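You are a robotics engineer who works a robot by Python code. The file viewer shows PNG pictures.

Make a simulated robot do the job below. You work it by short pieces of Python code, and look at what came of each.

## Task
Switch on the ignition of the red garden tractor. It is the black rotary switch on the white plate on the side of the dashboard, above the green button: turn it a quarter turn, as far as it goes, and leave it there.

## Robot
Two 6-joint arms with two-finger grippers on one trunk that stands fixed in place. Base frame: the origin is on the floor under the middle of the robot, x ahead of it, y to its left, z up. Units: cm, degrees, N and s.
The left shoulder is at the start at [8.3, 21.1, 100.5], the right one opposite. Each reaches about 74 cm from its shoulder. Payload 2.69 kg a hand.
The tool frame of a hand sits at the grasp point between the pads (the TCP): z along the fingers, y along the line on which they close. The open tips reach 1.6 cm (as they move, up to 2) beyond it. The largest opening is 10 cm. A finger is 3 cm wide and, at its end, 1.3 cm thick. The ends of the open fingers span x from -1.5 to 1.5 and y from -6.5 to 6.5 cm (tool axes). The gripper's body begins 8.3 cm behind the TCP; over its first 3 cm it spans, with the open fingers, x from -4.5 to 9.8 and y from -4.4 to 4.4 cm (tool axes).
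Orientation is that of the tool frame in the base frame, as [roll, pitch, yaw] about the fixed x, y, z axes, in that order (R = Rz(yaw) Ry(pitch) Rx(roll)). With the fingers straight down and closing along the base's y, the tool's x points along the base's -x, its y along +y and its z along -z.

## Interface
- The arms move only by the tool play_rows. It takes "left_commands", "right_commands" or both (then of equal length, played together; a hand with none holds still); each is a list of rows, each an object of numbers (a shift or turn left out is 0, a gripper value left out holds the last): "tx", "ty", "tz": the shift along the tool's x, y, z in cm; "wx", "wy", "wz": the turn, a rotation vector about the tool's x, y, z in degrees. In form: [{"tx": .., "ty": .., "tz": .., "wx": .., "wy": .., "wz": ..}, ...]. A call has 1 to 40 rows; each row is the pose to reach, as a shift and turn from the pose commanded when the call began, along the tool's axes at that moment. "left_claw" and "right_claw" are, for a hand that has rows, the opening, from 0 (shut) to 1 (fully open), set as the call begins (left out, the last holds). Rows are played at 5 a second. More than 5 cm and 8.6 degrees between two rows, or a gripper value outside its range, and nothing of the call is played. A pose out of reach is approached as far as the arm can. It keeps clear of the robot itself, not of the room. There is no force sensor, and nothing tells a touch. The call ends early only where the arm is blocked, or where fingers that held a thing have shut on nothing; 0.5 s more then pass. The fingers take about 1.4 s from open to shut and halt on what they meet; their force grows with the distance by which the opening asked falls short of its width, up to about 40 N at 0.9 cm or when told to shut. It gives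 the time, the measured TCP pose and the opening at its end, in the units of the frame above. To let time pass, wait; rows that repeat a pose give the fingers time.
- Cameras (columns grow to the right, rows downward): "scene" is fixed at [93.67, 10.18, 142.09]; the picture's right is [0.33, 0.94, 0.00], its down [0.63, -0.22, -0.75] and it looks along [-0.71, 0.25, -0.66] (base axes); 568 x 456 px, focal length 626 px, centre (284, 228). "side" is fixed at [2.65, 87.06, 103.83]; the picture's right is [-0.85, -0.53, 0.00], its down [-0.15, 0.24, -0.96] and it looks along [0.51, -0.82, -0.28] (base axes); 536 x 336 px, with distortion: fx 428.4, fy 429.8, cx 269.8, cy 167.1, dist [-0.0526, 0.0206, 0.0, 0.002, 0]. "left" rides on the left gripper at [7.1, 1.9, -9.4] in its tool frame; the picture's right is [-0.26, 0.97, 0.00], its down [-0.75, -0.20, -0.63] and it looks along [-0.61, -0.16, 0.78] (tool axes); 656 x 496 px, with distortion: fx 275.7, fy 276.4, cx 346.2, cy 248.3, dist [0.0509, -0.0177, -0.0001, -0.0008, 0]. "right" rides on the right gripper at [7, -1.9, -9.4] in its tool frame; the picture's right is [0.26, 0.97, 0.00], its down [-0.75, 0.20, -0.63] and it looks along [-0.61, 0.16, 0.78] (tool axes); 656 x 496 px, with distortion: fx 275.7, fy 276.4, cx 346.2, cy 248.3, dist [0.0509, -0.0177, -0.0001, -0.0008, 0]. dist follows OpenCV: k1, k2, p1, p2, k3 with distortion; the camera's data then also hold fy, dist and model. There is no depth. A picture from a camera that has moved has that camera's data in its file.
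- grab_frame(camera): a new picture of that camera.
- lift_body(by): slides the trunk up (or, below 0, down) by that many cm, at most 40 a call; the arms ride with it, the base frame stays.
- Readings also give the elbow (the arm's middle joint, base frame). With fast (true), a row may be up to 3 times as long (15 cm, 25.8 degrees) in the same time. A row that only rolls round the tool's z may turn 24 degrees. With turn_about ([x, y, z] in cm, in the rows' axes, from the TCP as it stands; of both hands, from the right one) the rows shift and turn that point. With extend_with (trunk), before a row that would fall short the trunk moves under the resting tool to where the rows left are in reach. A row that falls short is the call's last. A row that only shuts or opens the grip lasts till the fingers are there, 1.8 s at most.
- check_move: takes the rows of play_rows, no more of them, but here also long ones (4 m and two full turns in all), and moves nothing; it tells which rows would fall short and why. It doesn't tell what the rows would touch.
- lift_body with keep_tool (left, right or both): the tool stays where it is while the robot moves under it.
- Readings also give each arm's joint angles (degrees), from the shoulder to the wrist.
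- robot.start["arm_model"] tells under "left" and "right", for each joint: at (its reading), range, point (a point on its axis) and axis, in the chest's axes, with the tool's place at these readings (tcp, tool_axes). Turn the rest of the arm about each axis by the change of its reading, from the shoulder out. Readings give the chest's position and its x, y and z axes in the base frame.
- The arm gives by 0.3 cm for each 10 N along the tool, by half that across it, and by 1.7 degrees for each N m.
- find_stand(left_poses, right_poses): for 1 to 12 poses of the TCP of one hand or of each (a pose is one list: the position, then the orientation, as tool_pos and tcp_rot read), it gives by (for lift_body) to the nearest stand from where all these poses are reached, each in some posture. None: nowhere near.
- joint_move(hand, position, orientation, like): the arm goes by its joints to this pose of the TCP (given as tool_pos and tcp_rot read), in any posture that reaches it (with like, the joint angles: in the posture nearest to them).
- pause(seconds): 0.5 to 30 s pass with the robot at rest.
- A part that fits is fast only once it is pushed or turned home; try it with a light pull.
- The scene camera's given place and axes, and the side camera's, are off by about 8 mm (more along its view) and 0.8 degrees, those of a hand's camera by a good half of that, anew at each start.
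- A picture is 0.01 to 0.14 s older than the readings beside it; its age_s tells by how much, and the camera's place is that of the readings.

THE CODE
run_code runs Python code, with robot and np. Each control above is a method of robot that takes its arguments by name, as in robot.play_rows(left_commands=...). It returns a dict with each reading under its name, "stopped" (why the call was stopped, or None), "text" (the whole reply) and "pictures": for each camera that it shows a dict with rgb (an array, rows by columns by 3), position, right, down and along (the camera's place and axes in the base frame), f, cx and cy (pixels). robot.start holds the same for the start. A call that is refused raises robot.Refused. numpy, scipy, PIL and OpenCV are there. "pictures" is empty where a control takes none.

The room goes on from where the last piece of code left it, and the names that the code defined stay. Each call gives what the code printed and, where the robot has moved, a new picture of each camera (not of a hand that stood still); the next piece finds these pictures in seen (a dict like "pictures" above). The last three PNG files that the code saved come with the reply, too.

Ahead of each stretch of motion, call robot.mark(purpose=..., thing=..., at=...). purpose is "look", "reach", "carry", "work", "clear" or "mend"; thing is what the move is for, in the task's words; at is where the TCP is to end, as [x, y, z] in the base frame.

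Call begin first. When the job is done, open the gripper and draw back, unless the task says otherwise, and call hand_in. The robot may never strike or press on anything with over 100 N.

Request:
begin()

```text
The code runs in /workdir/runs/start0.
t: 0.0
left_tool_pos: [17.78, 26.94, 102.06]
left_tcp_rot: [179.9, 0.0, 180.0]
left_opening: 10.0
left_joint angles: [45.3, 118.2, 0.0, 129.7, -38.6, 104.7, -130.5]
left_elbow: [6.44, 46.1, 114.28]
right_tool_pos: [52.28, 6.47, 86.34]
right_tcp_rot: [180.0, 0.0, 180.0]
right_opening: 10.04
right_joint angles: [87.3, -6.1, 0.0, 34.3, -163.9, 114.1, -149.2]
right_elbow: [35.49, -9.31, 99.65]
trunk travel left (down, up): [-55.8, 38.2]
chest position: [-0.01, 0.05, 100.07]
chest axes: [[1.0, 0.0, -0.0001], [0.0, 1.0, -0.0002], [0.0001, 0.0002, 1.0]]
at 0 s; pictures: scene, right, left, side
```

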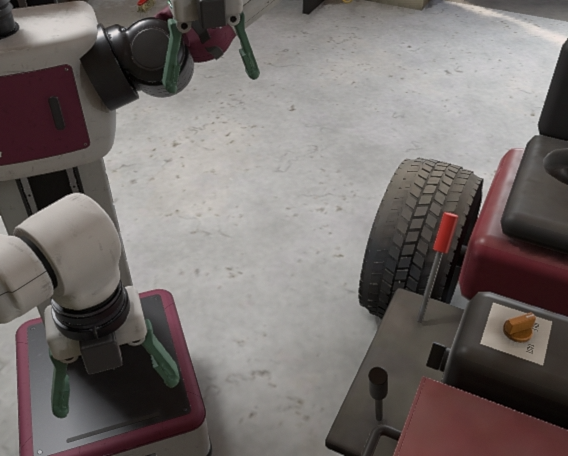

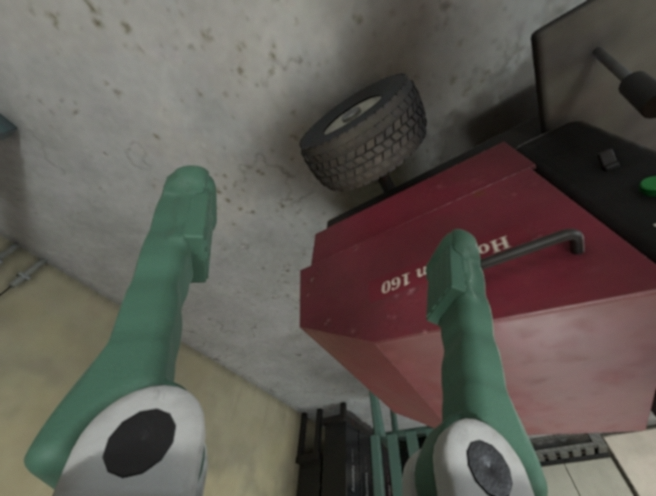

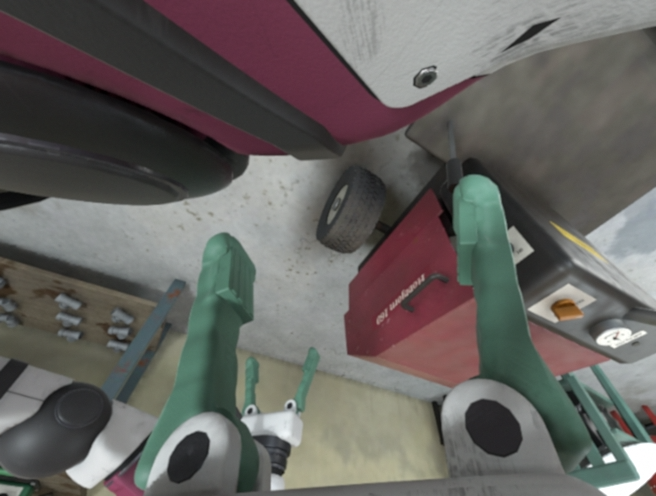

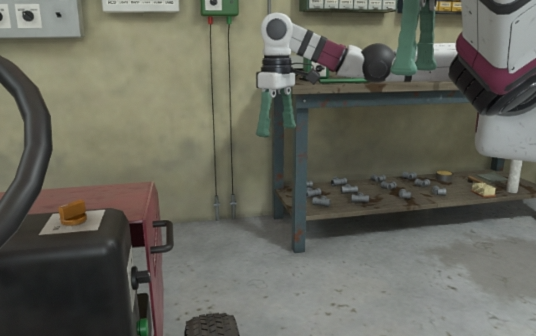

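```python
from PIL import Image
import cv2
P=robot.start['pictures']
for k,v in P.items():
    print(k,{a:(b if a!='rgb' else b.shape) for a,b in v.items()})
print(robot.start['arm_model'])
def crop(p,box,s,name):
    im=Image.fromarray(p['rgb']).crop(box); im=im.resize((im.width*s,im.height*s),Image.BICUBIC); im.save(name)
crop(P['side'],(20,170,220,336),5,'a.png')
crop(P['left'],(420,150,656,400),4,'b.png')
crop(P['scene'],(380,260,568,456),5,'c.png')
```

```text
scene {'position': array([ 93.67,  10.18, 142.09]), 'right': array([0.3286, 0.9445, 0.    ]), 'down': array([ 0.6271, -0.2182, -0.7477]), 'along': array([-0.7062,  0.2457, -0.664 ]), 'f': 626.4, 'cx': 284.0, 'cy': 228.0, 'age_s': 0.022, 'rgb': (456, 568, 3)}
right {'position': array([45.22,  4.43, 95.94]), 'right': array([-2.579e-01,  9.661e-01,  5.000e-04]), 'down': array([0.7502, 0.1999, 0.6302]), 'along': array([ 0.6088,  0.163 , -0.7764]), 'f': 275.7, 'cx': 346.2, 'cy': 248.3, 'fy': 276.4, 'dist': array([ 0.0509, -0.0177, -0.0001, -0.0008,  0.    ]), 'model': 'radial', 'age_s': 0.043, 'rgb': (496, 656, 3)}
left {'position': array([ 10.82,  28.74, 111.47]), 'right': array([ 0.258 ,  0.9661, -0.0011]), 'down': array([ 0.7504, -0.1996,  0.6302]), 'along': array([ 0.6086, -0.1634, -0.7764]), 'f': 275.7, 'cx': 346.2, 'cy': 248.3, 'fy': 276.4, 'dist': array([ 0.0509, -0.0177, -0.0001, -0.0008,  0.    ]), 'model': 'radial', 'age_s': 0.02, 'rgb': (496, 656, 3)}
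side {'position': array([  2.65,  87.06, 103.83]), 'right': array([-0.8502, -0.5265,  0.    ]), 'down': array([-0.1466,  0.2366, -0.9605]), 'along': array([ 0.5057, -0.8166, -0.2784]), 'f': 428.4, 'cx': 269.8, 'cy': 167.1, 'fy': 429.8, 'dist': array([-0.0526,  0.0206,  0.    ,  0.002 ,  0.    ]), 'model': 'radial', 'age_s': 0.027, 'rgb': (336, 536, 3)}
{'left': {'at': [45.27, 118.23, 0.0, 129.71, -38.62, 104.71, -130.54], 'range': [[-66.0, 170.0], [-23.0, 147.0], [0.0, 0.0], [2.0, 144.0], [-164.0, 164.0], [-115.0, 115.0], [-172.0, 172.0]], 'point': [[6.99, 14.78, 0.01], [8.34, 21.04, 0.55], [7.16, 28.79, 4.16], [6.36, 46.29, 14.47], [12.04, 42.28, 18.46], [17.77, 26.82, 22.53], [17.78, 26.82, 17.03]], 'axis': [[0.0, -0.9553, -0.2957], [0.7037, -0.2101, 0.6787], [0.0, 0.0, 0.0], [0.6973, 0.3871, -0.6032], [-0.6283, 0.7352, -0.2545], [0.7601, 0.6498, 0.0006], [-0.0009, 0.0001, 1.0]], 'slides': [False, False, False, False, False, False, False], 'tcp': [17.79, 26.82, 2.03], 'tool_axes': [[-1.0, 0.0002, -0.0009], [0.0002, 1.0, -0.0001], [0.0009, -0.0001, -1.0]]}, 'right': {'at': [87.28, -6.05, 0.0, 34.33, -163.87, 114.05, -149.22], 'range': [[-66.0, 170.0], [-23.0, 147.0], [0.0, 0.0], [2.0, 144.0], [-164.0, 164.0], [-115.0, 115.0], [-172.0, 172.0]], 'point': [[6.99, -14.82, 0.0], [8.88, -20.71, 1.73], [16.8, -17.57, 0.37], [35.42, -9.42, -0.19], [42.64, -6.01, 0.47], [52.29, 6.35, 6.99], [52.29, 6.35, 1.49]], 'axis': [[0.0, -0.9554, 0.2953], [-0.0473, -0.295, -0.9543], [0.0, 0.0, 0.0], [0.3941, -0.8834, 0.2536], [0.7846, 0.4671, 0.4077], [-0.5115, 0.8593, 0.0001], [0.0001, 0.0002, -1.0]], 'slides': [False, False, False, False, False, False, False], 'tcp': [52.29, 6.36, -13.51], 'tool_axes': [[-1.0, 0.0002, -0.0001], [0.0002, 1.0, 0.0002], [0.0001, 0.0002, -1.0]]}}
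at 0 s; pictures: a.png, b.png, c.png
```

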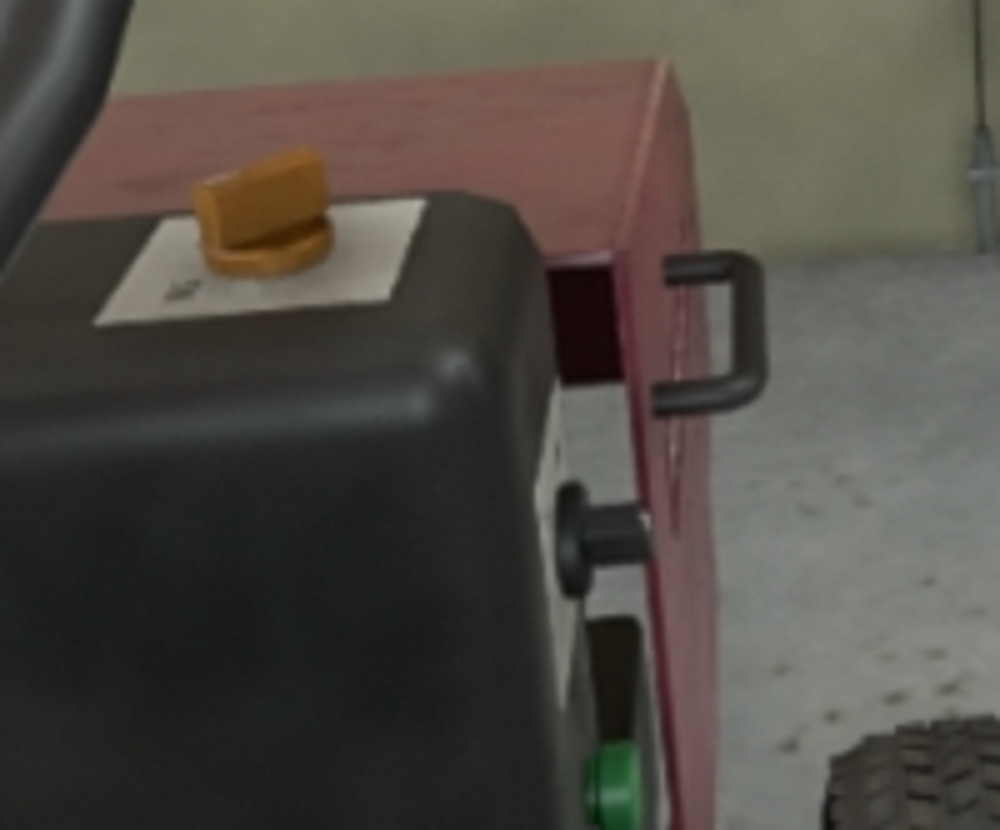

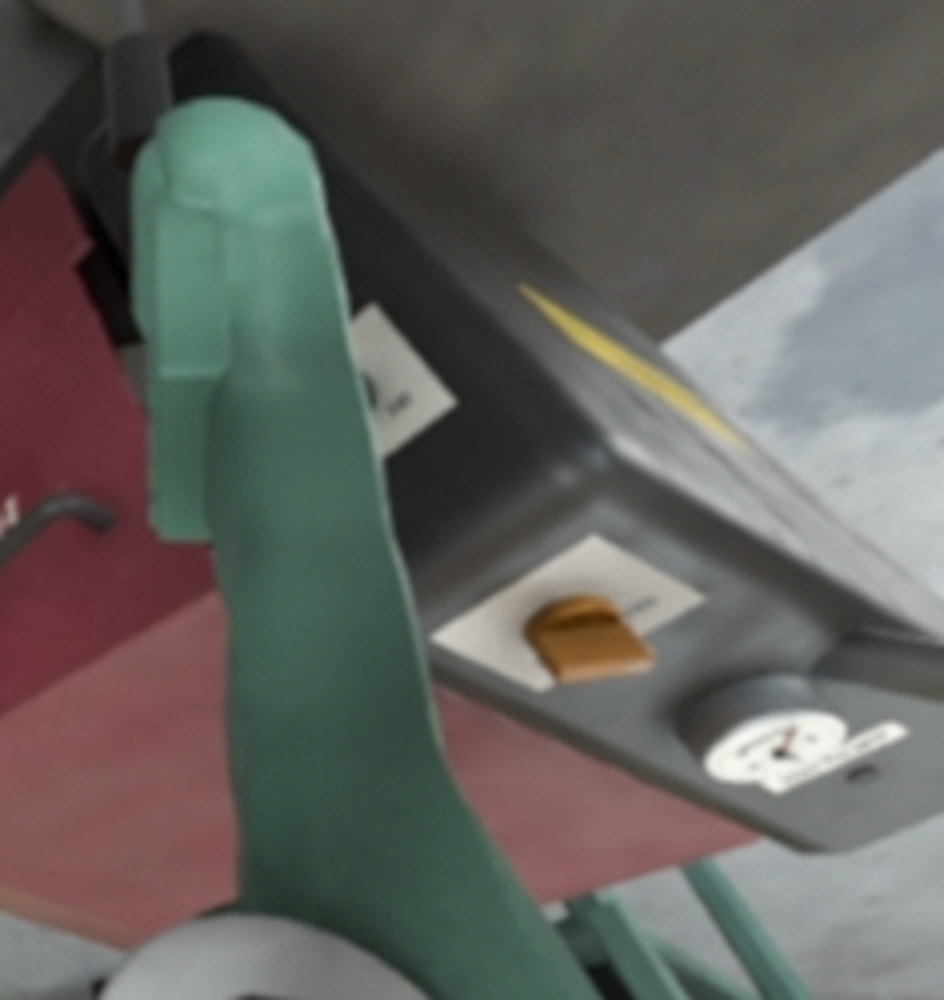

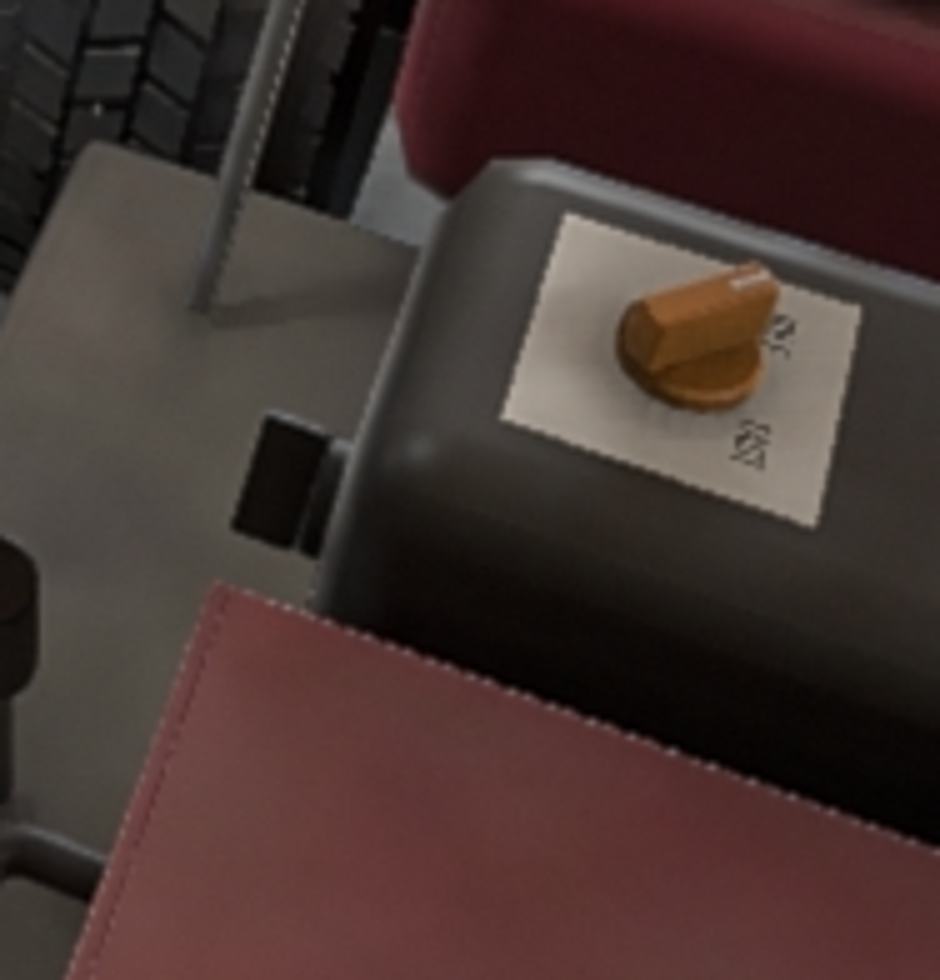

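```python
from scipy.spatial.transform import Rotation as Rot
np.set_printoptions(precision=2,suppress=True)
def Kof(p): return np.array([[p['f'],0,p['cx']],[0,p.get('fy',p['f']),p['cy']],[0,0,1.]])
def ray(p,uv):
    d=np.array(p.get('dist',np.zeros(5)),float)
    n=cv2.undistortPoints(np.array([[uv]],float),Kof(p),d)[0,0]
    v=n[0]*np.array(p['right'])+n[1]*np.array(p['down'])+np.array(p['along'])
    return np.array(p['position'],float),v/np.linalg.norm(v)
def proj(p,X):
    X=np.atleast_2d(np.array(X,float))-p['position']
    c=X@np.array([p['right'],p['down'],p['along']]).T
    return cv2.projectPoints(c,np.zeros(3),np.zeros(3),Kof(p),np.array(p.get('dist',np.zeros(5)),float))[0][:,0]
def tri(obs):
    A=np.zeros((3,3));b=np.zeros(3);rs=[ray(p,uv) for p,uv in obs]
    for o,v in rs:
        M=np.eye(3)-np.outer(v,v);A+=M;b+=M@o
    X=np.linalg.solve(A,b)
    return X,np.array([np.linalg.norm(np.cross(X-o,v)) for o,v in rs])
sc=lambda u,v:(P['scene'],(380+u/5-.5,260+v/5-.5))
sd=lambda u,v:(P['side'],(20+u/5-.5,170+v/5-.5))
lf=lambda u,v:(P['left'],(420+u/4-.5,150+v/4-.5))
for n,o in dict(A=[sc(567,213),sd(389,300),lf(595,535)],B=[sc(861,306),sd(94,324),lf(706,598)],C=[sc(816,527),sd(163,217),lf(541,692)],D=[sc(500,416),sd(427,199),lf(430,637)],
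   tip=[sc(268,414),sd(645,515)],knobc=[sc(250,470),sd(645,533)],hood=[sc(218,580),sd(615,250)],
   green=[sd(630,785),(P['right'],(650,185))]).items():
    print(n,*tri(o))
crop(P['right'],(456,0,656,300),4,'a.png')
crop(P['scene'],(300,150,568,456),3,'b.png')
```

```text
A [50.76 54.25 80.03] [0.15 0.44 0.44]
B [56.03 59.51 80.03] [0.21 0.41 0.41]
C [61.33 54.23 80.05] [0.14 0.36 0.35]
D [55.94 48.94 80.04] [0.12 0.4  0.41]
tip [48.03 48.41 70.99] [0.04 0.04]
knobc [48.87 47.66 69.76] [0.03 0.03]
hood [55.34 42.21 75.66] [0.1 0.1]
green [51.08 48.14 60.55] [0.71 0.71]
at 0 s; pictures: a.png, b.png
```

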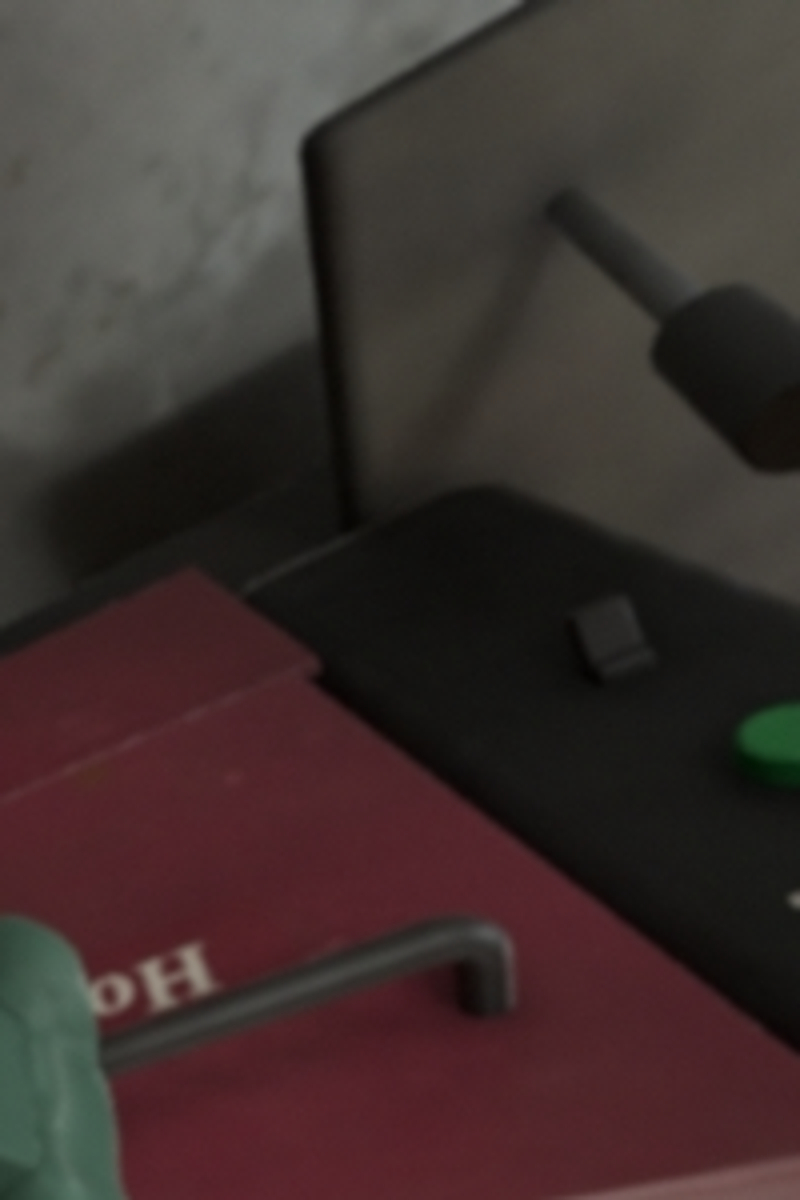

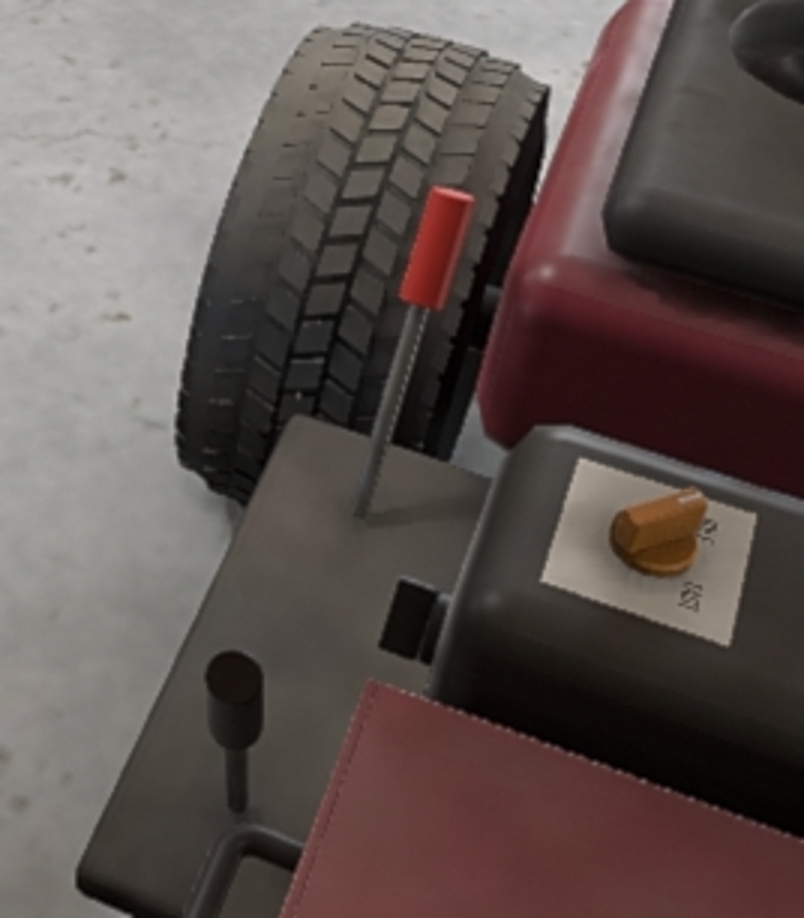

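```python
s3=lambda u,v:(P['scene'],(300+u/3-.5,150+v/3-.5))
r4=lambda u,v:(P['right'],(456+u/4-.5,v/4-.5))
N=np.array([1,1,0])/2**.5; Rr=np.array([1,-1,0])/2**.5; U=np.array([0,0,1.])
def loc(X): return np.array([X@N,X@Rr,X[2]])
for n,o in dict(leverbase=[s3(238,810),r4(560,200),(P['left'],(449,124))],leverknobbot=[s3(236,730),r4(695,325),(P['left'],(453.5,161))],handle=[r4(490,935),sd(745,395),lf(65,505),s3(240,835)],
   tip=[sc(268,414),sd(645,515)],knobc=[sc(250,470),sd(645,533)],hood=[sc(218,580),sd(615,250)],green=[sd(630,785),(P['right'],(650,185))]).items():
    X,e=tri(o);print(n,X,e,loc(X))
def onz(p,uv,z):
    o,v=ray(p,uv);return o+v*(z-o[2])/v[2]
print('red lever base',onz(*s3(363,515),28))
for z in (45,50,55,60,65): print(z,'red top',onz(*s3(452,195),z),'black top',onz(*s3(235,675),z))
M=robot.start['arm_model']['left']
chest=np.array(robot.start['chest position'])
def fk(q,ch=chest,pts=False):
    R=np.eye(3);t=np.zeros(3);out=[]
    for i in range(7):
        a=np.array(M['axis'][i]);p=np.array(M['point'][i])
        out.append(R@p+t+ch)
        if np.linalg.norm(a)<.5: continue
        Ri=Rot.from_rotvec(a/np.linalg.norm(a)*np.radians(q[i]-M['at'][i])).as_matrix()
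        t=t+R@(p-Ri@p);R=R@Ri
    X=R@np.array(M['tcp'])+t+ch;Rt=R@np.array(M['tool_axes']).T
    return (X,Rt,np.array(out)) if pts else (X,Rt)
from scipy.optimize import least_squares
idx=[0,1,3,4,5,6];rg=np.array(M['range'])[idx]
def ik(X,R,q0,ch=chest):
    def f(x):
        q=np.zeros(7);q[idx]=x;a,b=fk(q,ch)
        return np.r_[a-X,20*Rot.from_matrix(b@R.T).as_rotvec()]
    s=least_squares(f,np.clip(np.array(q0)[idx],rg[:,0]+.01,rg[:,1]-.01),bounds=(rg[:,0],rg[:,1]))
    q=np.zeros(7);q[idx]=s.x;return q,np.linalg.norm(s.fun)
def Rtool(a,n=N):  # a: clockwise angle of tool x from up, as seen from outside
    r=np.cross(n,U);r/=np.linalg.norm(r);u=np.cross(r,n)
    x=np.cos(np.radians(a))*u+np.sin(np.radians(a))*r
    return np.array([x,np.cross(n,x),n]).T
K0=np.array([49.8,48.4,69.7])
rng=np.random.default_rng(0)
for a in (-45,45,135,225):
  for back in (0,12):
    sols=[]
    for i in range(25):
        q0=np.zeros(7);q0[idx]=rng.uniform(rg[:,0],rg[:,1])
        q,e=ik(K0-back*N,Rtool(a),q0)
        if e<.05 and not any(np.abs(q-s).max()<2 for s in sols): sols.append(q)
    for s in sols: print(a,back,s,fk(s,pts=True)[2][3])
```

```text
leverbase [37.9  48.99 34.29] [0.32 0.43 0.24] [61.44 -7.84 34.29]
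leverknobbot [41.16 45.77 49.3 ] [0.45 0.59 0.3 ] [61.47 -3.26 49.3 ]
handle [56.68 36.38 68.25] [0.7  0.9  0.36 0.3 ] [65.8  14.36 68.25]
tip [48.03 48.41 70.99] [0.04 0.04] [68.19 -0.27 70.99]
knobc [48.87 47.66 69.76] [0.03 0.03] [68.26  0.86 69.76]
hood [55.34 42.21 75.66] [0.1 0.1] [68.97  9.29 75.66]
green [51.08 48.14 60.55] [0.71 0.71] [70.16  2.08 60.55]
red lever base [14.   71.86 28.  ]
45 red top [-1.12 85.25 45.  ] black top [34.61 49.09 45.  ]
50 red top [ 3.76 81.39 50.  ] black top [37.65 47.08 50.  ]
55 red top [ 8.64 77.52 55.  ] black top [40.69 45.08 55.  ]
60 red top [13.52 73.65 60.  ] black top [43.73 43.08 60.  ]
65 red top [18.41 69.79 65.  ] black top [46.77 41.07 65.  ]
-45 0 [  4.29  21.82   0.    67.85 -87.2  -40.77 -19.34] [12.01 31.87 73.65]
-45 0 [  2.32  27.83   0.    95.59 124.4   48.72 125.46] [10.95 34.65 74.77]
-45 12 [-12.38   7.14   0.    90.27 -95.3  -42.63 -27.8 ] [ 3.19 24.8  71.64]
-45 12 [-14.47  10.96   0.   118.08 114.33  47.74 116.29] [ 2.02 26.65 72.11]
45 0 [   4.28   21.83    0.     67.87  -87.19  -40.76 -109.34] [12.01 31.87 73.65]
45 0 [  2.31  27.84   0.    95.6  124.41  48.72  35.46] [10.95 34.66 74.77]
45 12 [ -12.38    7.14    0.     90.28  -95.29  -42.62 -117.81] [ 3.19 24.81 71.64]
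45 12 [-14.48  10.97   0.   118.09 114.34  47.74  26.29] [ 2.02 26.65 72.11]
135 0 [  2.31  27.85   0.    95.61 124.42  48.73 -54.56] [10.95 34.66 74.78]
135 0 [  4.28  21.82   0.    67.88 -87.18 -40.76 160.64] [12.01 31.87 73.65]
135 12 [-12.38   7.14   0.    90.29 -95.28 -42.62 152.17] [ 3.19 24.81 71.64]
135 12 [-14.48  10.97   0.   118.1  114.35  47.75 -63.72] [ 2.02 26.66 72.11]
225 0 [  4.29  21.82   0.    67.87 -87.18 -40.77  70.64] [12.01 31.87 73.65]
225 0 [   2.32   27.84    0.     95.6   124.42   48.72 -144.56] [10.95 34.66 74.77]
225 12 [-12.37   7.14   0.    90.28 -95.29 -42.62  62.18] [ 3.19 24.8  71.64]
225 12 [ -14.47   10.96    0.    118.09  114.34   47.74 -153.72] [ 2.02 26.65 72.11]
at 0 s; pictures: none, as the robot has not moved
```

```python
print('wheel edge',tri([(P['scene'],(545,160)),(P['side'],(50,135))]))
for z in (85,90,95,100): print(z,onz(P['scene'],(545,160),z),onz(P['side'],(50,135),z),onz(P['side'],(0,245),z))
q0=np.array(robot.start['left_joint angles'])
X0,R0=np.array(robot.start['left_tool_pos']),Rot.from_euler('xyz',robot.start['left_tcp_rot'],degrees=True).as_matrix()
Xp=K0-9*N
for seed in ([-12,7,0,90,-95,-43,-28],[-14,11,0,118,114,48,116]):
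    q1,e=ik(Xp,Rtool(-45),seed);print(q1,e)
    for s in np.linspace(0,1,11):
        X,R,pts=fk(q0+s*(q1-q0),pts=True);print(round(s,1),X,'z',R[:,2],'x',R[:,0],'wr',pts[5],'el',pts[3])
def row(Xa,Ra,Xb,Rb):
    t=Ra.T@(Xb-Xa);w=np.degrees(Rot.from_matrix(Ra.T@Rb).as_rotvec())
    return dict(zip(['tx','ty','tz','wx','wy','wz'],map(float,np.r_[t,w])))
print(row(X0,R0,Xp,Rtool(-45)))
print(robot.check_move(left_commands=[row(X0,R0,Xp,Rtool(-45)),row(X0,R0,K0,Rtool(-45)),row(X0,R0,K0,Rtool(45))])['text'])
print(Rot.from_matrix(Rtool(-45)).as_euler('xyz',degrees=True))
```

```text
wheel edge (array([42.46, 63.66, 95.24]), array([0.16, 0.16]))
85 [31.24 75.12 85.  ] [90.61 35.77 85.  ] [45.01 69.19 85.  ]
90 [36.71 69.43 90.  ] [67.25 49.39 90.  ] [33.76 73.93 90.  ]
95 [42.17 63.74 95.  ] [43.9  63.01 95.  ] [22.52 78.68 95.  ]
100 [ 47.64  58.05 100.  ] [ 20.54  76.63 100.  ] [ 11.27  83.42 100.  ]
[ -8.25  11.28   0.    85.81 -91.5  -43.08 -27.31] 5.223801151315398e-13
0.0 [ 17.78  26.86 102.11] z [ 0. -0. -1.] x [-1. -0. -0.] wr [ 17.76  26.88 122.61] el [  6.36  46.35 114.53]
0.1 [ 24.46  23.07 101.57] z [ 0.13 -0.32 -0.94] x [-0.98 -0.19 -0.07] wr [ 21.82  29.67 120.8 ] el [ 10.2   48.05 110.82]
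0.2 [ 30.97  20.06 102.15] z [ 0.25 -0.6  -0.76] x [-0.91 -0.41  0.01] wr [ 25.77  32.28 117.77] el [ 13.26  48.99 106.19]
0.3 [ 37.42  18.81 103.14] z [ 0.39 -0.77 -0.51] x [-0.8  -0.56  0.23] wr [ 29.35  34.52 113.56] el [ 15.36  49.1  100.92]
0.4 [ 43.63  19.83 103.51] z [ 0.55 -0.8  -0.23] x [-0.63 -0.59  0.5 ] wr [ 32.27  36.23 108.26] el [16.39 48.34 95.31]
0.5 [ 49.12  23.05 102.28] z [ 0.72 -0.69  0.01] x [-0.45 -0.46  0.76] wr [ 34.32  37.23 102.09] el [16.36 46.69 89.7 ]
0.6 [53.12 27.82 98.79] z [ 0.87 -0.47  0.17] x [-0.3  -0.23  0.93] wr [35.33 37.39 95.32] el [15.34 44.17 84.42]
0.7 [54.87 33.16 93.02] z [ 0.96 -0.17  0.23] x [-0.22  0.06  0.97] wr [35.21 36.55 88.3 ] el [13.48 40.83 79.77]
0.8 [53.82 37.93 85.52] z [0.97 0.16 0.2 ] x [-0.24  0.31  0.92] wr [34.   34.64 81.43] el [11.   36.75 76.01]
0.9 [49.87 41.11 77.33] z [0.88 0.46 0.11] x [-0.35  0.47  0.81] wr [31.83 31.63 75.11] el [ 8.19 32.06 73.31]
1.0 [43.44 42.04 69.7 ] z [0.71 0.71 0.  ] x [-0.5   0.5   0.71] wr [28.94 27.54 69.7 ] el [ 5.33 26.92 71.79]
[-10.23  16.51   0.   113.51 117.94  49.96 118.22] 4.693630154867708e-14
0.0 [ 17.78  26.86 102.11] z [ 0. -0. -1.] x [-1. -0. -0.] wr [ 17.76  26.88 122.61] el [  6.36  46.35 114.53]
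0.1 [ 15.66  22.28 103.78] z [-0.28 -0.36 -0.89] x [-0.9  -0.23  0.37] wr [ 21.31  29.74 122.02] el [ 10.04  47.99 111.  ]
0.2 [ 14.5   20.15 108.29] z [-0.53 -0.63 -0.57] x [-0.52 -0.29  0.8 ] wr [ 25.34  32.99 120.04] el [ 12.94  48.96 106.58]
0.3 [ 15.64  21.23 113.92] z [-0.67 -0.73 -0.12] x [ 0.07 -0.22  0.97] wr [ 29.42  36.21 116.33] el [ 14.91  49.2  101.53]
0.4 [ 19.55  25.45 118.36] z [-0.66 -0.66  0.37] x [ 0.62 -0.2   0.76] wr [ 33.05  38.91 110.82] el [15.84 48.65 96.14]
0.5 [ 25.7   31.9  119.43] z [-0.49 -0.43  0.76] x [ 0.86 -0.39  0.33] wr [ 35.68  40.62 103.79] el [15.73 47.29 90.7 ]
0.6 [ 32.75  39.   115.77] z [-0.2  -0.09  0.97] x [ 0.69 -0.72  0.07] wr [36.93 40.94 95.8 ] el [14.64 45.11 85.54]
0.7 [ 39.04  44.86 107.32] z [0.12 0.25 0.96] x [ 0.27 -0.94  0.22] wr [36.64 39.67 87.64] el [12.72 42.16 80.93]
0.8 [43.19 47.82 95.32] z [0.4  0.54 0.74] x [-0.14 -0.76  0.63] wr [34.93 36.81 80.13] el [10.18 38.5  77.11]
0.9 [44.56 46.89 81.96] z [0.6  0.7  0.39] x [-0.38 -0.18  0.91] wr [32.19 32.62 73.99] el [ 7.26 34.21 74.26]
1.0 [43.44 42.04 69.7 ] z [0.71 0.71 0.  ] x [-0.5   0.5   0.71] wr [28.94 27.54 69.69] el [ 4.25 29.44 72.5 ]
{'tx': -25.656038969321063, 'ty': 15.039537150824238, 'tz': 32.38629825793985, 'wx': -97.89276541778031, 'wy': -0.0604437155652229, 'wz': 69.26337841717267}
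left hand would fall short: row 1, 2, 3 (row 1: joint 2 at its end (1 is at the shoulder); short by 34.5 cm and 95.0 degrees; another posture of the arm reaches the last pose; with extend_with the robot looks for a place from which the rows are in reach)
[ 90. -45. 135.]
at 0 s; pictures: scene, side
```

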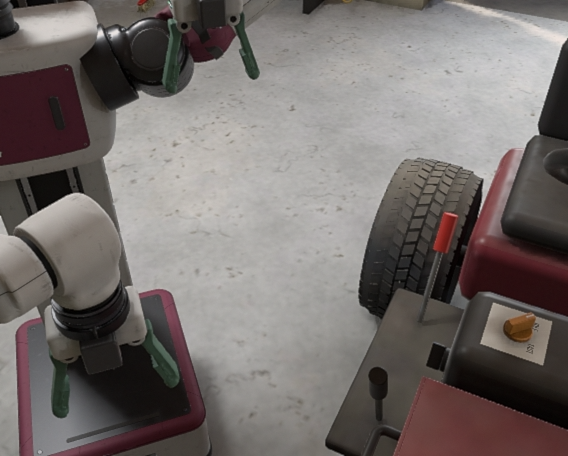

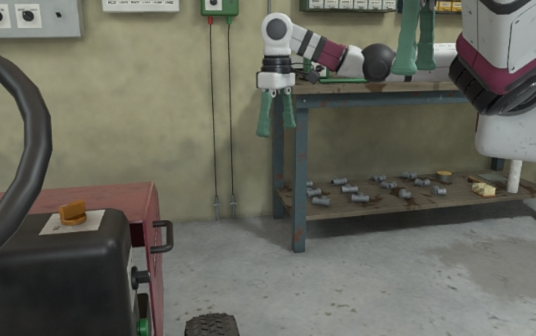

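```python
Xp=K0-9*N
q1,_=ik(Xp,Rtool(-45),[-12,7,0,90,-95,-43,-28])
def qpath(c,s):
    q=q0+(q1-q0)*s
    q[idx]+=np.sin(np.pi*s*np.arange(1,4))@c.reshape(3,6)
    return q
S=np.linspace(0,1,21)
def cost(c):
    qs=np.array([qpath(c,s) for s in S]);F=[fk(q) for q in qs];r=[]
    for i in range(len(S)-1):
        r+=list(F[i+1][0]-F[i][0])+list(.35*np.degrees(Rot.from_matrix(F[i+1][1]@F[i][1].T).as_rotvec()))+list(.22*(qs[i+1]-qs[i]))
    for q,(X,R) in zip(qs,F):
        r.append(max(0,q[3]-131));r.append(max(0,q[5]-108));r.append(max(0,5-q[1]))
        r.append(3*max(0,X@N-Xp@N))
    return np.array(r)
sol=least_squares(cost,np.zeros(18),max_nfev=40)
for s in S:
    q=qpath(sol.x,s);X,R,pts=fk(q,pts=True);print(round(s,2),q,X,'z',R[:,2],'wr',pts[5],'cam',X+R@[7.1,1.9,-9.4])
```

```text
0.0 [  45.3  118.2    0.   129.7  -38.6  104.7 -130.5] [ 17.78  26.86 102.11] z [ 0. -0. -1.] wr [ 17.76  26.88 122.61] cam [ 10.67  28.77 111.5 ]
0.05 [  37.88  114.55    0.    127.1   -42.14   99.43 -125.11] [ 20.77  26.26 100.67] z [-0.01 -0.11 -0.99] wr [ 20.97  28.44 121.05] cam [ 13.57  28.15 109.99]
0.1 [  30.61  110.93    0.    124.57  -45.46   93.91 -119.82] [23.63 25.81 98.89] z [-0.01 -0.21 -0.98] wr [ 23.85  30.13 118.93] cam [ 16.39  27.56 108.21]
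0.15 [  23.64  107.33    0.    122.15  -48.4    87.92 -114.73] [26.36 25.47 96.9 ] z [ 0.01 -0.31 -0.95] wr [ 26.25  31.87 116.37] cam [ 19.1   27.04 106.24]
0.2 [  17.09  103.7     0.    119.92  -50.9    81.33 -109.89] [28.95 25.21 94.82] z [ 0.04 -0.41 -0.91] wr [ 28.09  33.62 113.49] cam [ 21.68  26.6  104.18]
0.25 [  11.01   99.94    0.    117.93  -52.99   74.13 -105.3 ] [31.44 25.06 92.76] z [ 0.1  -0.5  -0.86] wr [ 29.37  35.29 110.4 ] cam [ 24.14  26.28 102.11]
0.3 [   5.45   95.9     0.    116.23  -54.82   66.4  -100.95] [33.83 25.07 90.8 ] z [ 0.18 -0.57 -0.8 ] wr [ 30.08  36.84 107.16] cam [ 26.44  26.15 100.11]
0.35 [  0.43  91.4    0.   114.85 -56.62  58.3  -96.74] [36.09 25.3  88.95] z [ 0.28 -0.63 -0.72] wr [ 30.27  38.18 103.8 ] cam [28.57 26.24 98.17]
0.4 [ -4.07  86.3    0.   113.77 -58.64  50.05 -92.59] [38.15 25.8  87.2 ] z [ 0.4  -0.66 -0.64] wr [ 29.98  39.25 100.34] cam [30.45 26.58 96.28]
0.45 [ -8.05  80.5    0.   112.96 -61.08  41.84 -88.39] [39.91 26.56 85.52] z [ 0.52 -0.65 -0.55] wr [29.27 39.96 96.82] cam [32.01 27.15 94.44]
0.5 [-11.49  73.99   0.   112.32 -64.07  33.84 -84.04] [41.32 27.55 83.9 ] z [ 0.64 -0.62 -0.46] wr [28.24 40.23 93.3 ] cam [33.22 27.9  92.65]
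0.55 [-14.36  66.86   0.   111.71 -67.61  26.15 -79.45] [42.38 28.72 82.35] z [ 0.75 -0.55 -0.37] wr [27.02 40.04 89.85] cam [34.08 28.8  90.92]
0.6 [-16.6   59.32   0.   110.96 -71.58  18.75 -74.57] [43.13 30.05 80.89] z [ 0.85 -0.46 -0.28] wr [25.78 39.38 86.57] cam [34.64 29.82 89.27]
0.65 [-18.14  51.62   0.   109.89 -75.74  11.58 -69.39] [43.64 31.52 79.54] z [ 0.92 -0.33 -0.2 ] wr [24.72 38.33 83.55] cam [34.98 30.95 87.73]
0.7 [-18.91  44.07   0.   108.32 -79.8    4.48 -63.91] [43.98 33.14 78.28] z [ 0.97 -0.19 -0.12] wr [24.01 36.99 80.82] cam [35.17 32.19 86.27]
0.75 [-18.86  36.95   0.   106.13 -83.46  -2.71 -58.17] [44.21 34.88 77.05] z [ 1.   -0.03 -0.06] wr [23.76 35.49 78.38] cam [35.25 33.54 84.82]
0.8 [-17.99  30.49   0.   103.24 -86.46 -10.14 -52.21] [44.33 36.69 75.8 ] z [ 0.99  0.13 -0.02] wr [24.02 33.94 76.22] cam [35.24 34.92 83.32]
0.85 [-16.34  24.78   0.    99.64 -88.69 -17.92 -46.11] [44.35 38.47 74.45] z [0.96 0.3  0.01] wr [24.77 32.4  74.3 ] cam [35.14 36.24 81.71]
0.9 [-14.05  19.79   0.    95.42 -90.15 -26.05 -39.89] [44.23 40.09 72.98] z [0.89 0.45 0.02] wr [25.92 30.88 72.58] cam [34.94 37.33 79.94]
0.95 [-11.27  15.38   0.    90.74 -90.99 -34.48 -33.62] [43.94 41.35 71.38] z [0.81 0.59 0.02] wr [27.36 29.29 71.05] cam [34.63 37.99 78.04]
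1.0 [ -8.25  11.28   0.    85.81 -91.5  -43.08 -27.31] [43.44 42.04 69.7 ] z [0.71 0.71 0.  ] wr [28.94 27.54 69.7 ] cam [34.19 37.99 76.06]
at 0 s; pictures: none, as the robot has not moved
```

```python
SS=np.linspace(0,1,401);F=[fk(qpath(sol.x,s)) for s in SS]
d=np.r_[0,np.cumsum([max(np.linalg.norm(F[i+1][0]-F[i][0])/5,np.degrees(Rot.from_matrix(F[i+1][1]@F[i][1].T).magnitude())/8.6) for i in range(400)])]
print(d[-1])
def ease(n,k=3):
    w=np.minimum(np.minimum(np.arange(1,n+1),np.arange(n,0,-1)),k).astype(float);return np.cumsum(w)/w.sum()
ss=np.interp(ease(28)*d[-1],d,SS)
def orth(R): return Rot.from_matrix(R).as_matrix()
poses=[(lambda a:(a[0],orth(a[1])))(fk(qpath(sol.x,s))) for s in ss]
rows=[row(X0,R0,*p) for p in poses]
pp=[(X0,R0)]+poses
print([ (round(np.linalg.norm(b[0]-a[0]),1),round(np.degrees(Rot.from_matrix(b[1]@a[1].T).magnitude()),1)) for a,b in zip(pp,pp[1:])])
r=robot.check_move(left_commands=rows+[row(X0,R0,K0,Rtool(-45)),row(X0,R0,K0,Rtool(45)),row(X0,R0,K0-12*N,Rtool(45))]);print(r['text'])
```

```text
28.548814755774572
[(np.float64(1.1), np.float64(3.2)), (np.float64(2.1), np.float64(6.3)), (np.float64(3.0), np.float64(9.4)), (np.float64(2.9), np.float64(9.4)), (np.float64(2.8), np.float64(9.4)), (np.float64(2.7), np.float64(9.4)), (np.float64(2.6), np.float64(9.4)), (np.float64(2.4), np.float64(9.4)), (np.float64(2.3), np.float64(9.4)), (np.float64(2.2), np.float64(9.4)), (np.float64(2.0), np.float64(9.4)), (np.float64(1.9), np.float64(9.4)), (np.float64(1.8), np.float64(9.4)), (np.float64(1.7), np.float64(9.4)), (np.float64(1.6), np.float64(9.4)), (np.float64(1.5), np.float64(9.4)), (np.float64(1.5), np.float64(9.4)), (np.float64(1.5), np.float64(9.4)), (np.float64(1.5), np.float64(9.4)), (np.float64(1.5), np.float64(9.4)), (np.float64(1.6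), np.float64(9.4)), (np.float64(1.6), np.float64(9.4)), (np.float64(1.6), np.float64(9.4)), (np.float64(1.6), np.float64(9.4)), (np.float64(1.6), np.float64(9.4)), (np.float64(1.5), np.float64(9.4)), (np.float64(1.0), np.float64(6.3)), (np.float64(0.5), np.float64(3.1))]
left hand would fall short: row 21, 22, 23, 24, 25, 26, 27, 28, 29, 30, 31 (row 21: joint 5 at its end (1 is at the shoulder); short by 0.7 cm and 184.0 degrees; another posture of the arm reaches the last pose; with extend_with the robot looks for a place from which the rows are in reach)
at 0 s; pictures: scene, side
```

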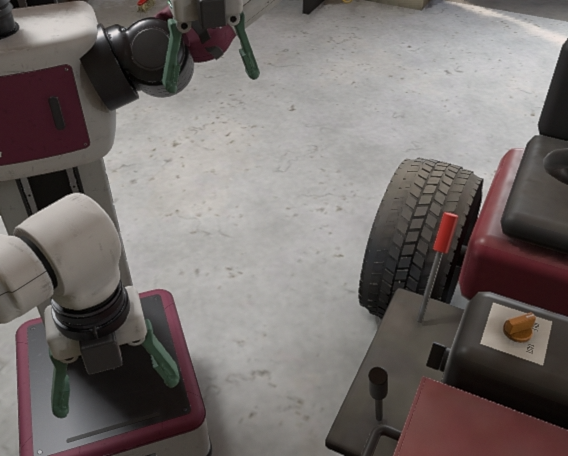

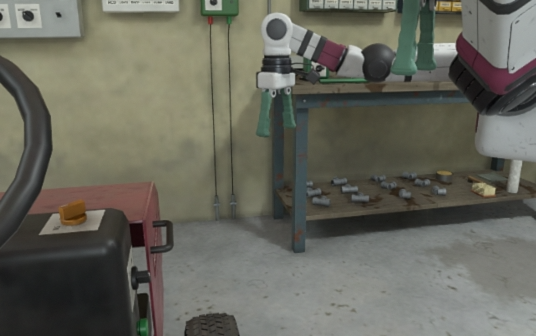

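```python
def jac(q):
    X,R=fk(q);J=[]
    for i in idx:
        qq=q.copy();qq[i]+=.1;a,b=fk(qq);J.append(np.r_[(a-X)/30,Rot.from_matrix(b@R.T).as_rotvec()]/np.radians(.1))
    return np.array(J).T
def qp2(c,s):
    qa=np.zeros(7);qa[idx]=c[:6]
    if s<=.55:
        u=s/.55;q=q0+(qa-q0)*u;q[idx]+=np.sin(np.pi*u*np.arange(1,3))@c[6:].reshape(2,6);return q
    return qa+(q1-qa)*(s-.55)/.45
def cost2(c):
    qs=np.array([qp2(c,s) for s in S]);F=[fk(q) for q in qs];r=[]
    for i in range(len(S)-1):
        r+=list(F[i+1][0]-F[i][0])+list(.35*np.degrees(Rot.from_matrix(F[i+1][1]@F[i][1].T).as_rotvec()))+list(.15*(qs[i+1]-qs[i]))
    for q,(X,R) in zip(qs,F):
        r+=[max(0,q[3]-131),max(0,q[5]-108),max(0,5-q[1]),max(0,q[1]-135),3*max(0,X@N-Xp@N)]
    r.append(max(0,35-c[4]))
    return np.array(r)
sol2=least_squares(cost2,np.r_[qpath(sol.x,.5)[idx],np.zeros(12)],max_nfev=40)
for s in S:
    q=qp2(sol2.x,s);X,R,pts=fk(q,pts=True);print(round(s,2),q,X,'z',R[:,2],'wr',pts[5],'el',pts[3],round(np.linalg.det(jac(q)),2))
SS=np.linspace(0,.55,401);F=[fk(qp2(sol2.x,s)) for s in SS]
d=np.r_[0,np.cumsum([max(np.linalg.norm(F[i+1][0]-F[i][0])/5,np.degrees(Rot.from_matrix(F[i+1][1]@F[i][1].T).magnitude())/8.6) for i in range(400)])]
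n=int(np.ceil(d[-1]/.88))+2;print(d[-1],n)
ss=np.interp(ease(n)*d[-1],d,SS)
poses=[(lambda a:(a[0],orth(a[1])))(fk(qp2(sol2.x,s))) for s in ss]
rows=[row(X0,R0,*p) for p in poses]
print(robot.check_move(left_commands=rows)['text'])
print(robot.find_stand(left_poses=[list(Xp)+[90,-45,135],list(K0)+[90,-45,135],list(K0)+list(Rot.from_matrix(Rtool(45)).as_euler('xyz',degrees=True))])['text'])
```

```text
0.0 [  45.3  118.2    0.   129.7  -38.6  104.7 -130.5] [ 17.78  26.86 102.11] z [ 0. -0. -1.] wr [ 17.76  26.88 122.61] el [  6.36  46.35 114.53] 0.13
0.05 [  36.39  113.8     0.    127.75  -41.67   98.99 -125.13] [ 20.49  26.04 100.13] z [-0.04 -0.12 -0.99] wr [ 21.36  28.52 120.46] el [  8.36  47.18 112.99] 0.12
0.1 [  27.69  109.29    0.    125.75  -44.52   93.15 -120.11] [22.95 25.31 97.81] z [-0.07 -0.24 -0.97] wr [ 24.45  30.33 117.63] el [  9.81  48.   110.9 ] 0.09
0.15 [  19.39  104.54    0.    123.65  -47.01   87.1  -115.74] [25.18 24.66 95.3 ] z [-0.08 -0.37 -0.92] wr [ 26.88  32.27 114.26] el [ 10.65  48.78 108.36] 0.05
0.2 [  11.68   99.41    0.    121.49  -49.09   80.78 -112.12] [27.26 24.1  92.75] z [-0.06 -0.5  -0.87] wr [ 28.58  34.28 110.5 ] el [ 10.85  49.44 105.44] 0.01
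0.25 [   4.7    93.72    0.    119.34  -50.87   74.23 -109.2 ] [29.25 23.69 90.24] z [-0.01 -0.61 -0.79] wr [ 29.53  36.23 106.45] el [ 10.43  49.89 102.19] -0.04
0.3 [  -1.45   87.3     0.    117.3   -52.56   67.52 -106.79] [31.16 23.47 87.8 ] z [ 0.07 -0.71 -0.7 ] wr [ 29.72  37.97 102.22] el [ 9.44 50.01 98.67] -0.11
0.35 [  -6.72   80.05    0.    115.5   -54.38   60.75 -104.63] [32.97 23.43 85.45] z [ 0.18 -0.77 -0.61] wr [29.22 39.3  97.87] el [ 7.95 49.66 94.91] -0.17
0.4 [ -11.17   71.93    0.    114.02  -56.54   54.01 -102.45] [34.6  23.53 83.19] z [ 0.31 -0.8  -0.5 ] wr [28.16 40.03 93.52] el [ 6.1  48.66 90.99] -0.24
0.45 [ -14.89   63.01    0.    112.87  -59.12   47.36 -100.09] [36.   23.69 81.03] z [ 0.45 -0.79 -0.4 ] wr [26.68 39.99 89.27] el [ 4.   46.89 87.06] -0.29
0.5 [-18.09  53.47   0.   112.   -62.1   40.81 -97.51] [37.14 23.89 78.98] z [ 0.59 -0.74 -0.31] wr [24.96 39.14 85.27] el [ 1.8  44.26 83.33] -0.32
0.55 [-21.02  43.6    0.   111.3  -65.31  34.32 -94.78] [37.96 24.2  76.99] z [ 0.72 -0.65 -0.23] wr [23.12 37.56 81.64] el [-0.37 40.85 80.07] -0.33
0.6 [-19.6   40.01   0.   108.47 -68.22  25.72 -87.28] [40.86 26.74 76.21] z [ 0.84 -0.51 -0.19] wr [23.64 37.12 80.21] el [ 0.04 39.54 78.74] -0.29
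0.65 [-18.18  36.42   0.   105.63 -71.13  17.12 -79.79] [43.14 29.45 75.44] z [ 0.92 -0.35 -0.16] wr [24.19 36.53 78.77] el [ 0.53 38.17 77.5 ] -0.23
0.7 [-16.76  32.83   0.   102.8  -74.04   8.52 -72.29] [44.78 32.17 74.64] z [ 0.98 -0.18 -0.13] wr [24.78 35.77 77.33] el [ 1.08 36.72 76.35] -0.15
0.75 [-15.34  29.24   0.    99.97 -76.95  -0.08 -64.79] [45.8  34.76 73.81] z [ 0.99 -0.   -0.1 ] wr [25.41 34.84 75.92] el [ 1.69 35.21 75.31] -0.04
0.8 [-13.92  25.65   0.    97.14 -79.86  -8.68 -57.3 ] [46.24 37.09 72.94] z [ 0.98  0.16 -0.08] wr [26.08 33.74 74.54] el [ 2.35 33.65 74.37] 0.08
0.85 [-12.5   22.06   0.    94.31 -82.77 -17.28 -49.8 ] [46.14 39.06 72.06] z [ 0.95  0.32 -0.06] wr [26.77 32.46 73.21] el [ 3.05 32.03 73.54] 0.21
0.9 [-11.08  18.47   0.    91.48 -85.68 -25.88 -42.3 ] [45.59 40.58 71.2 ] z [ 0.88  0.47 -0.04] wr [27.48 31.   71.95] el [ 3.79 30.36 72.84] 0.35
0.95 [ -9.67  14.87   0.    88.65 -88.59 -34.48 -34.81] [44.66 41.58 70.4 ] z [ 0.8   0.6  -0.02] wr [28.21 29.36 70.78] el [ 4.55 28.66 72.25] 0.49
1.0 [ -8.25  11.28   0.    85.81 -91.5  -43.08 -27.31] [43.44 42.04 69.7 ] z [0.71 0.71 0.  ] wr [28.94 27.54 69.7 ] el [ 5.33 26.92 71.79] 0.61
15.790677620981013 20
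every row is in reach
by: 0.0
at 0 s; pictures: scene, side
```

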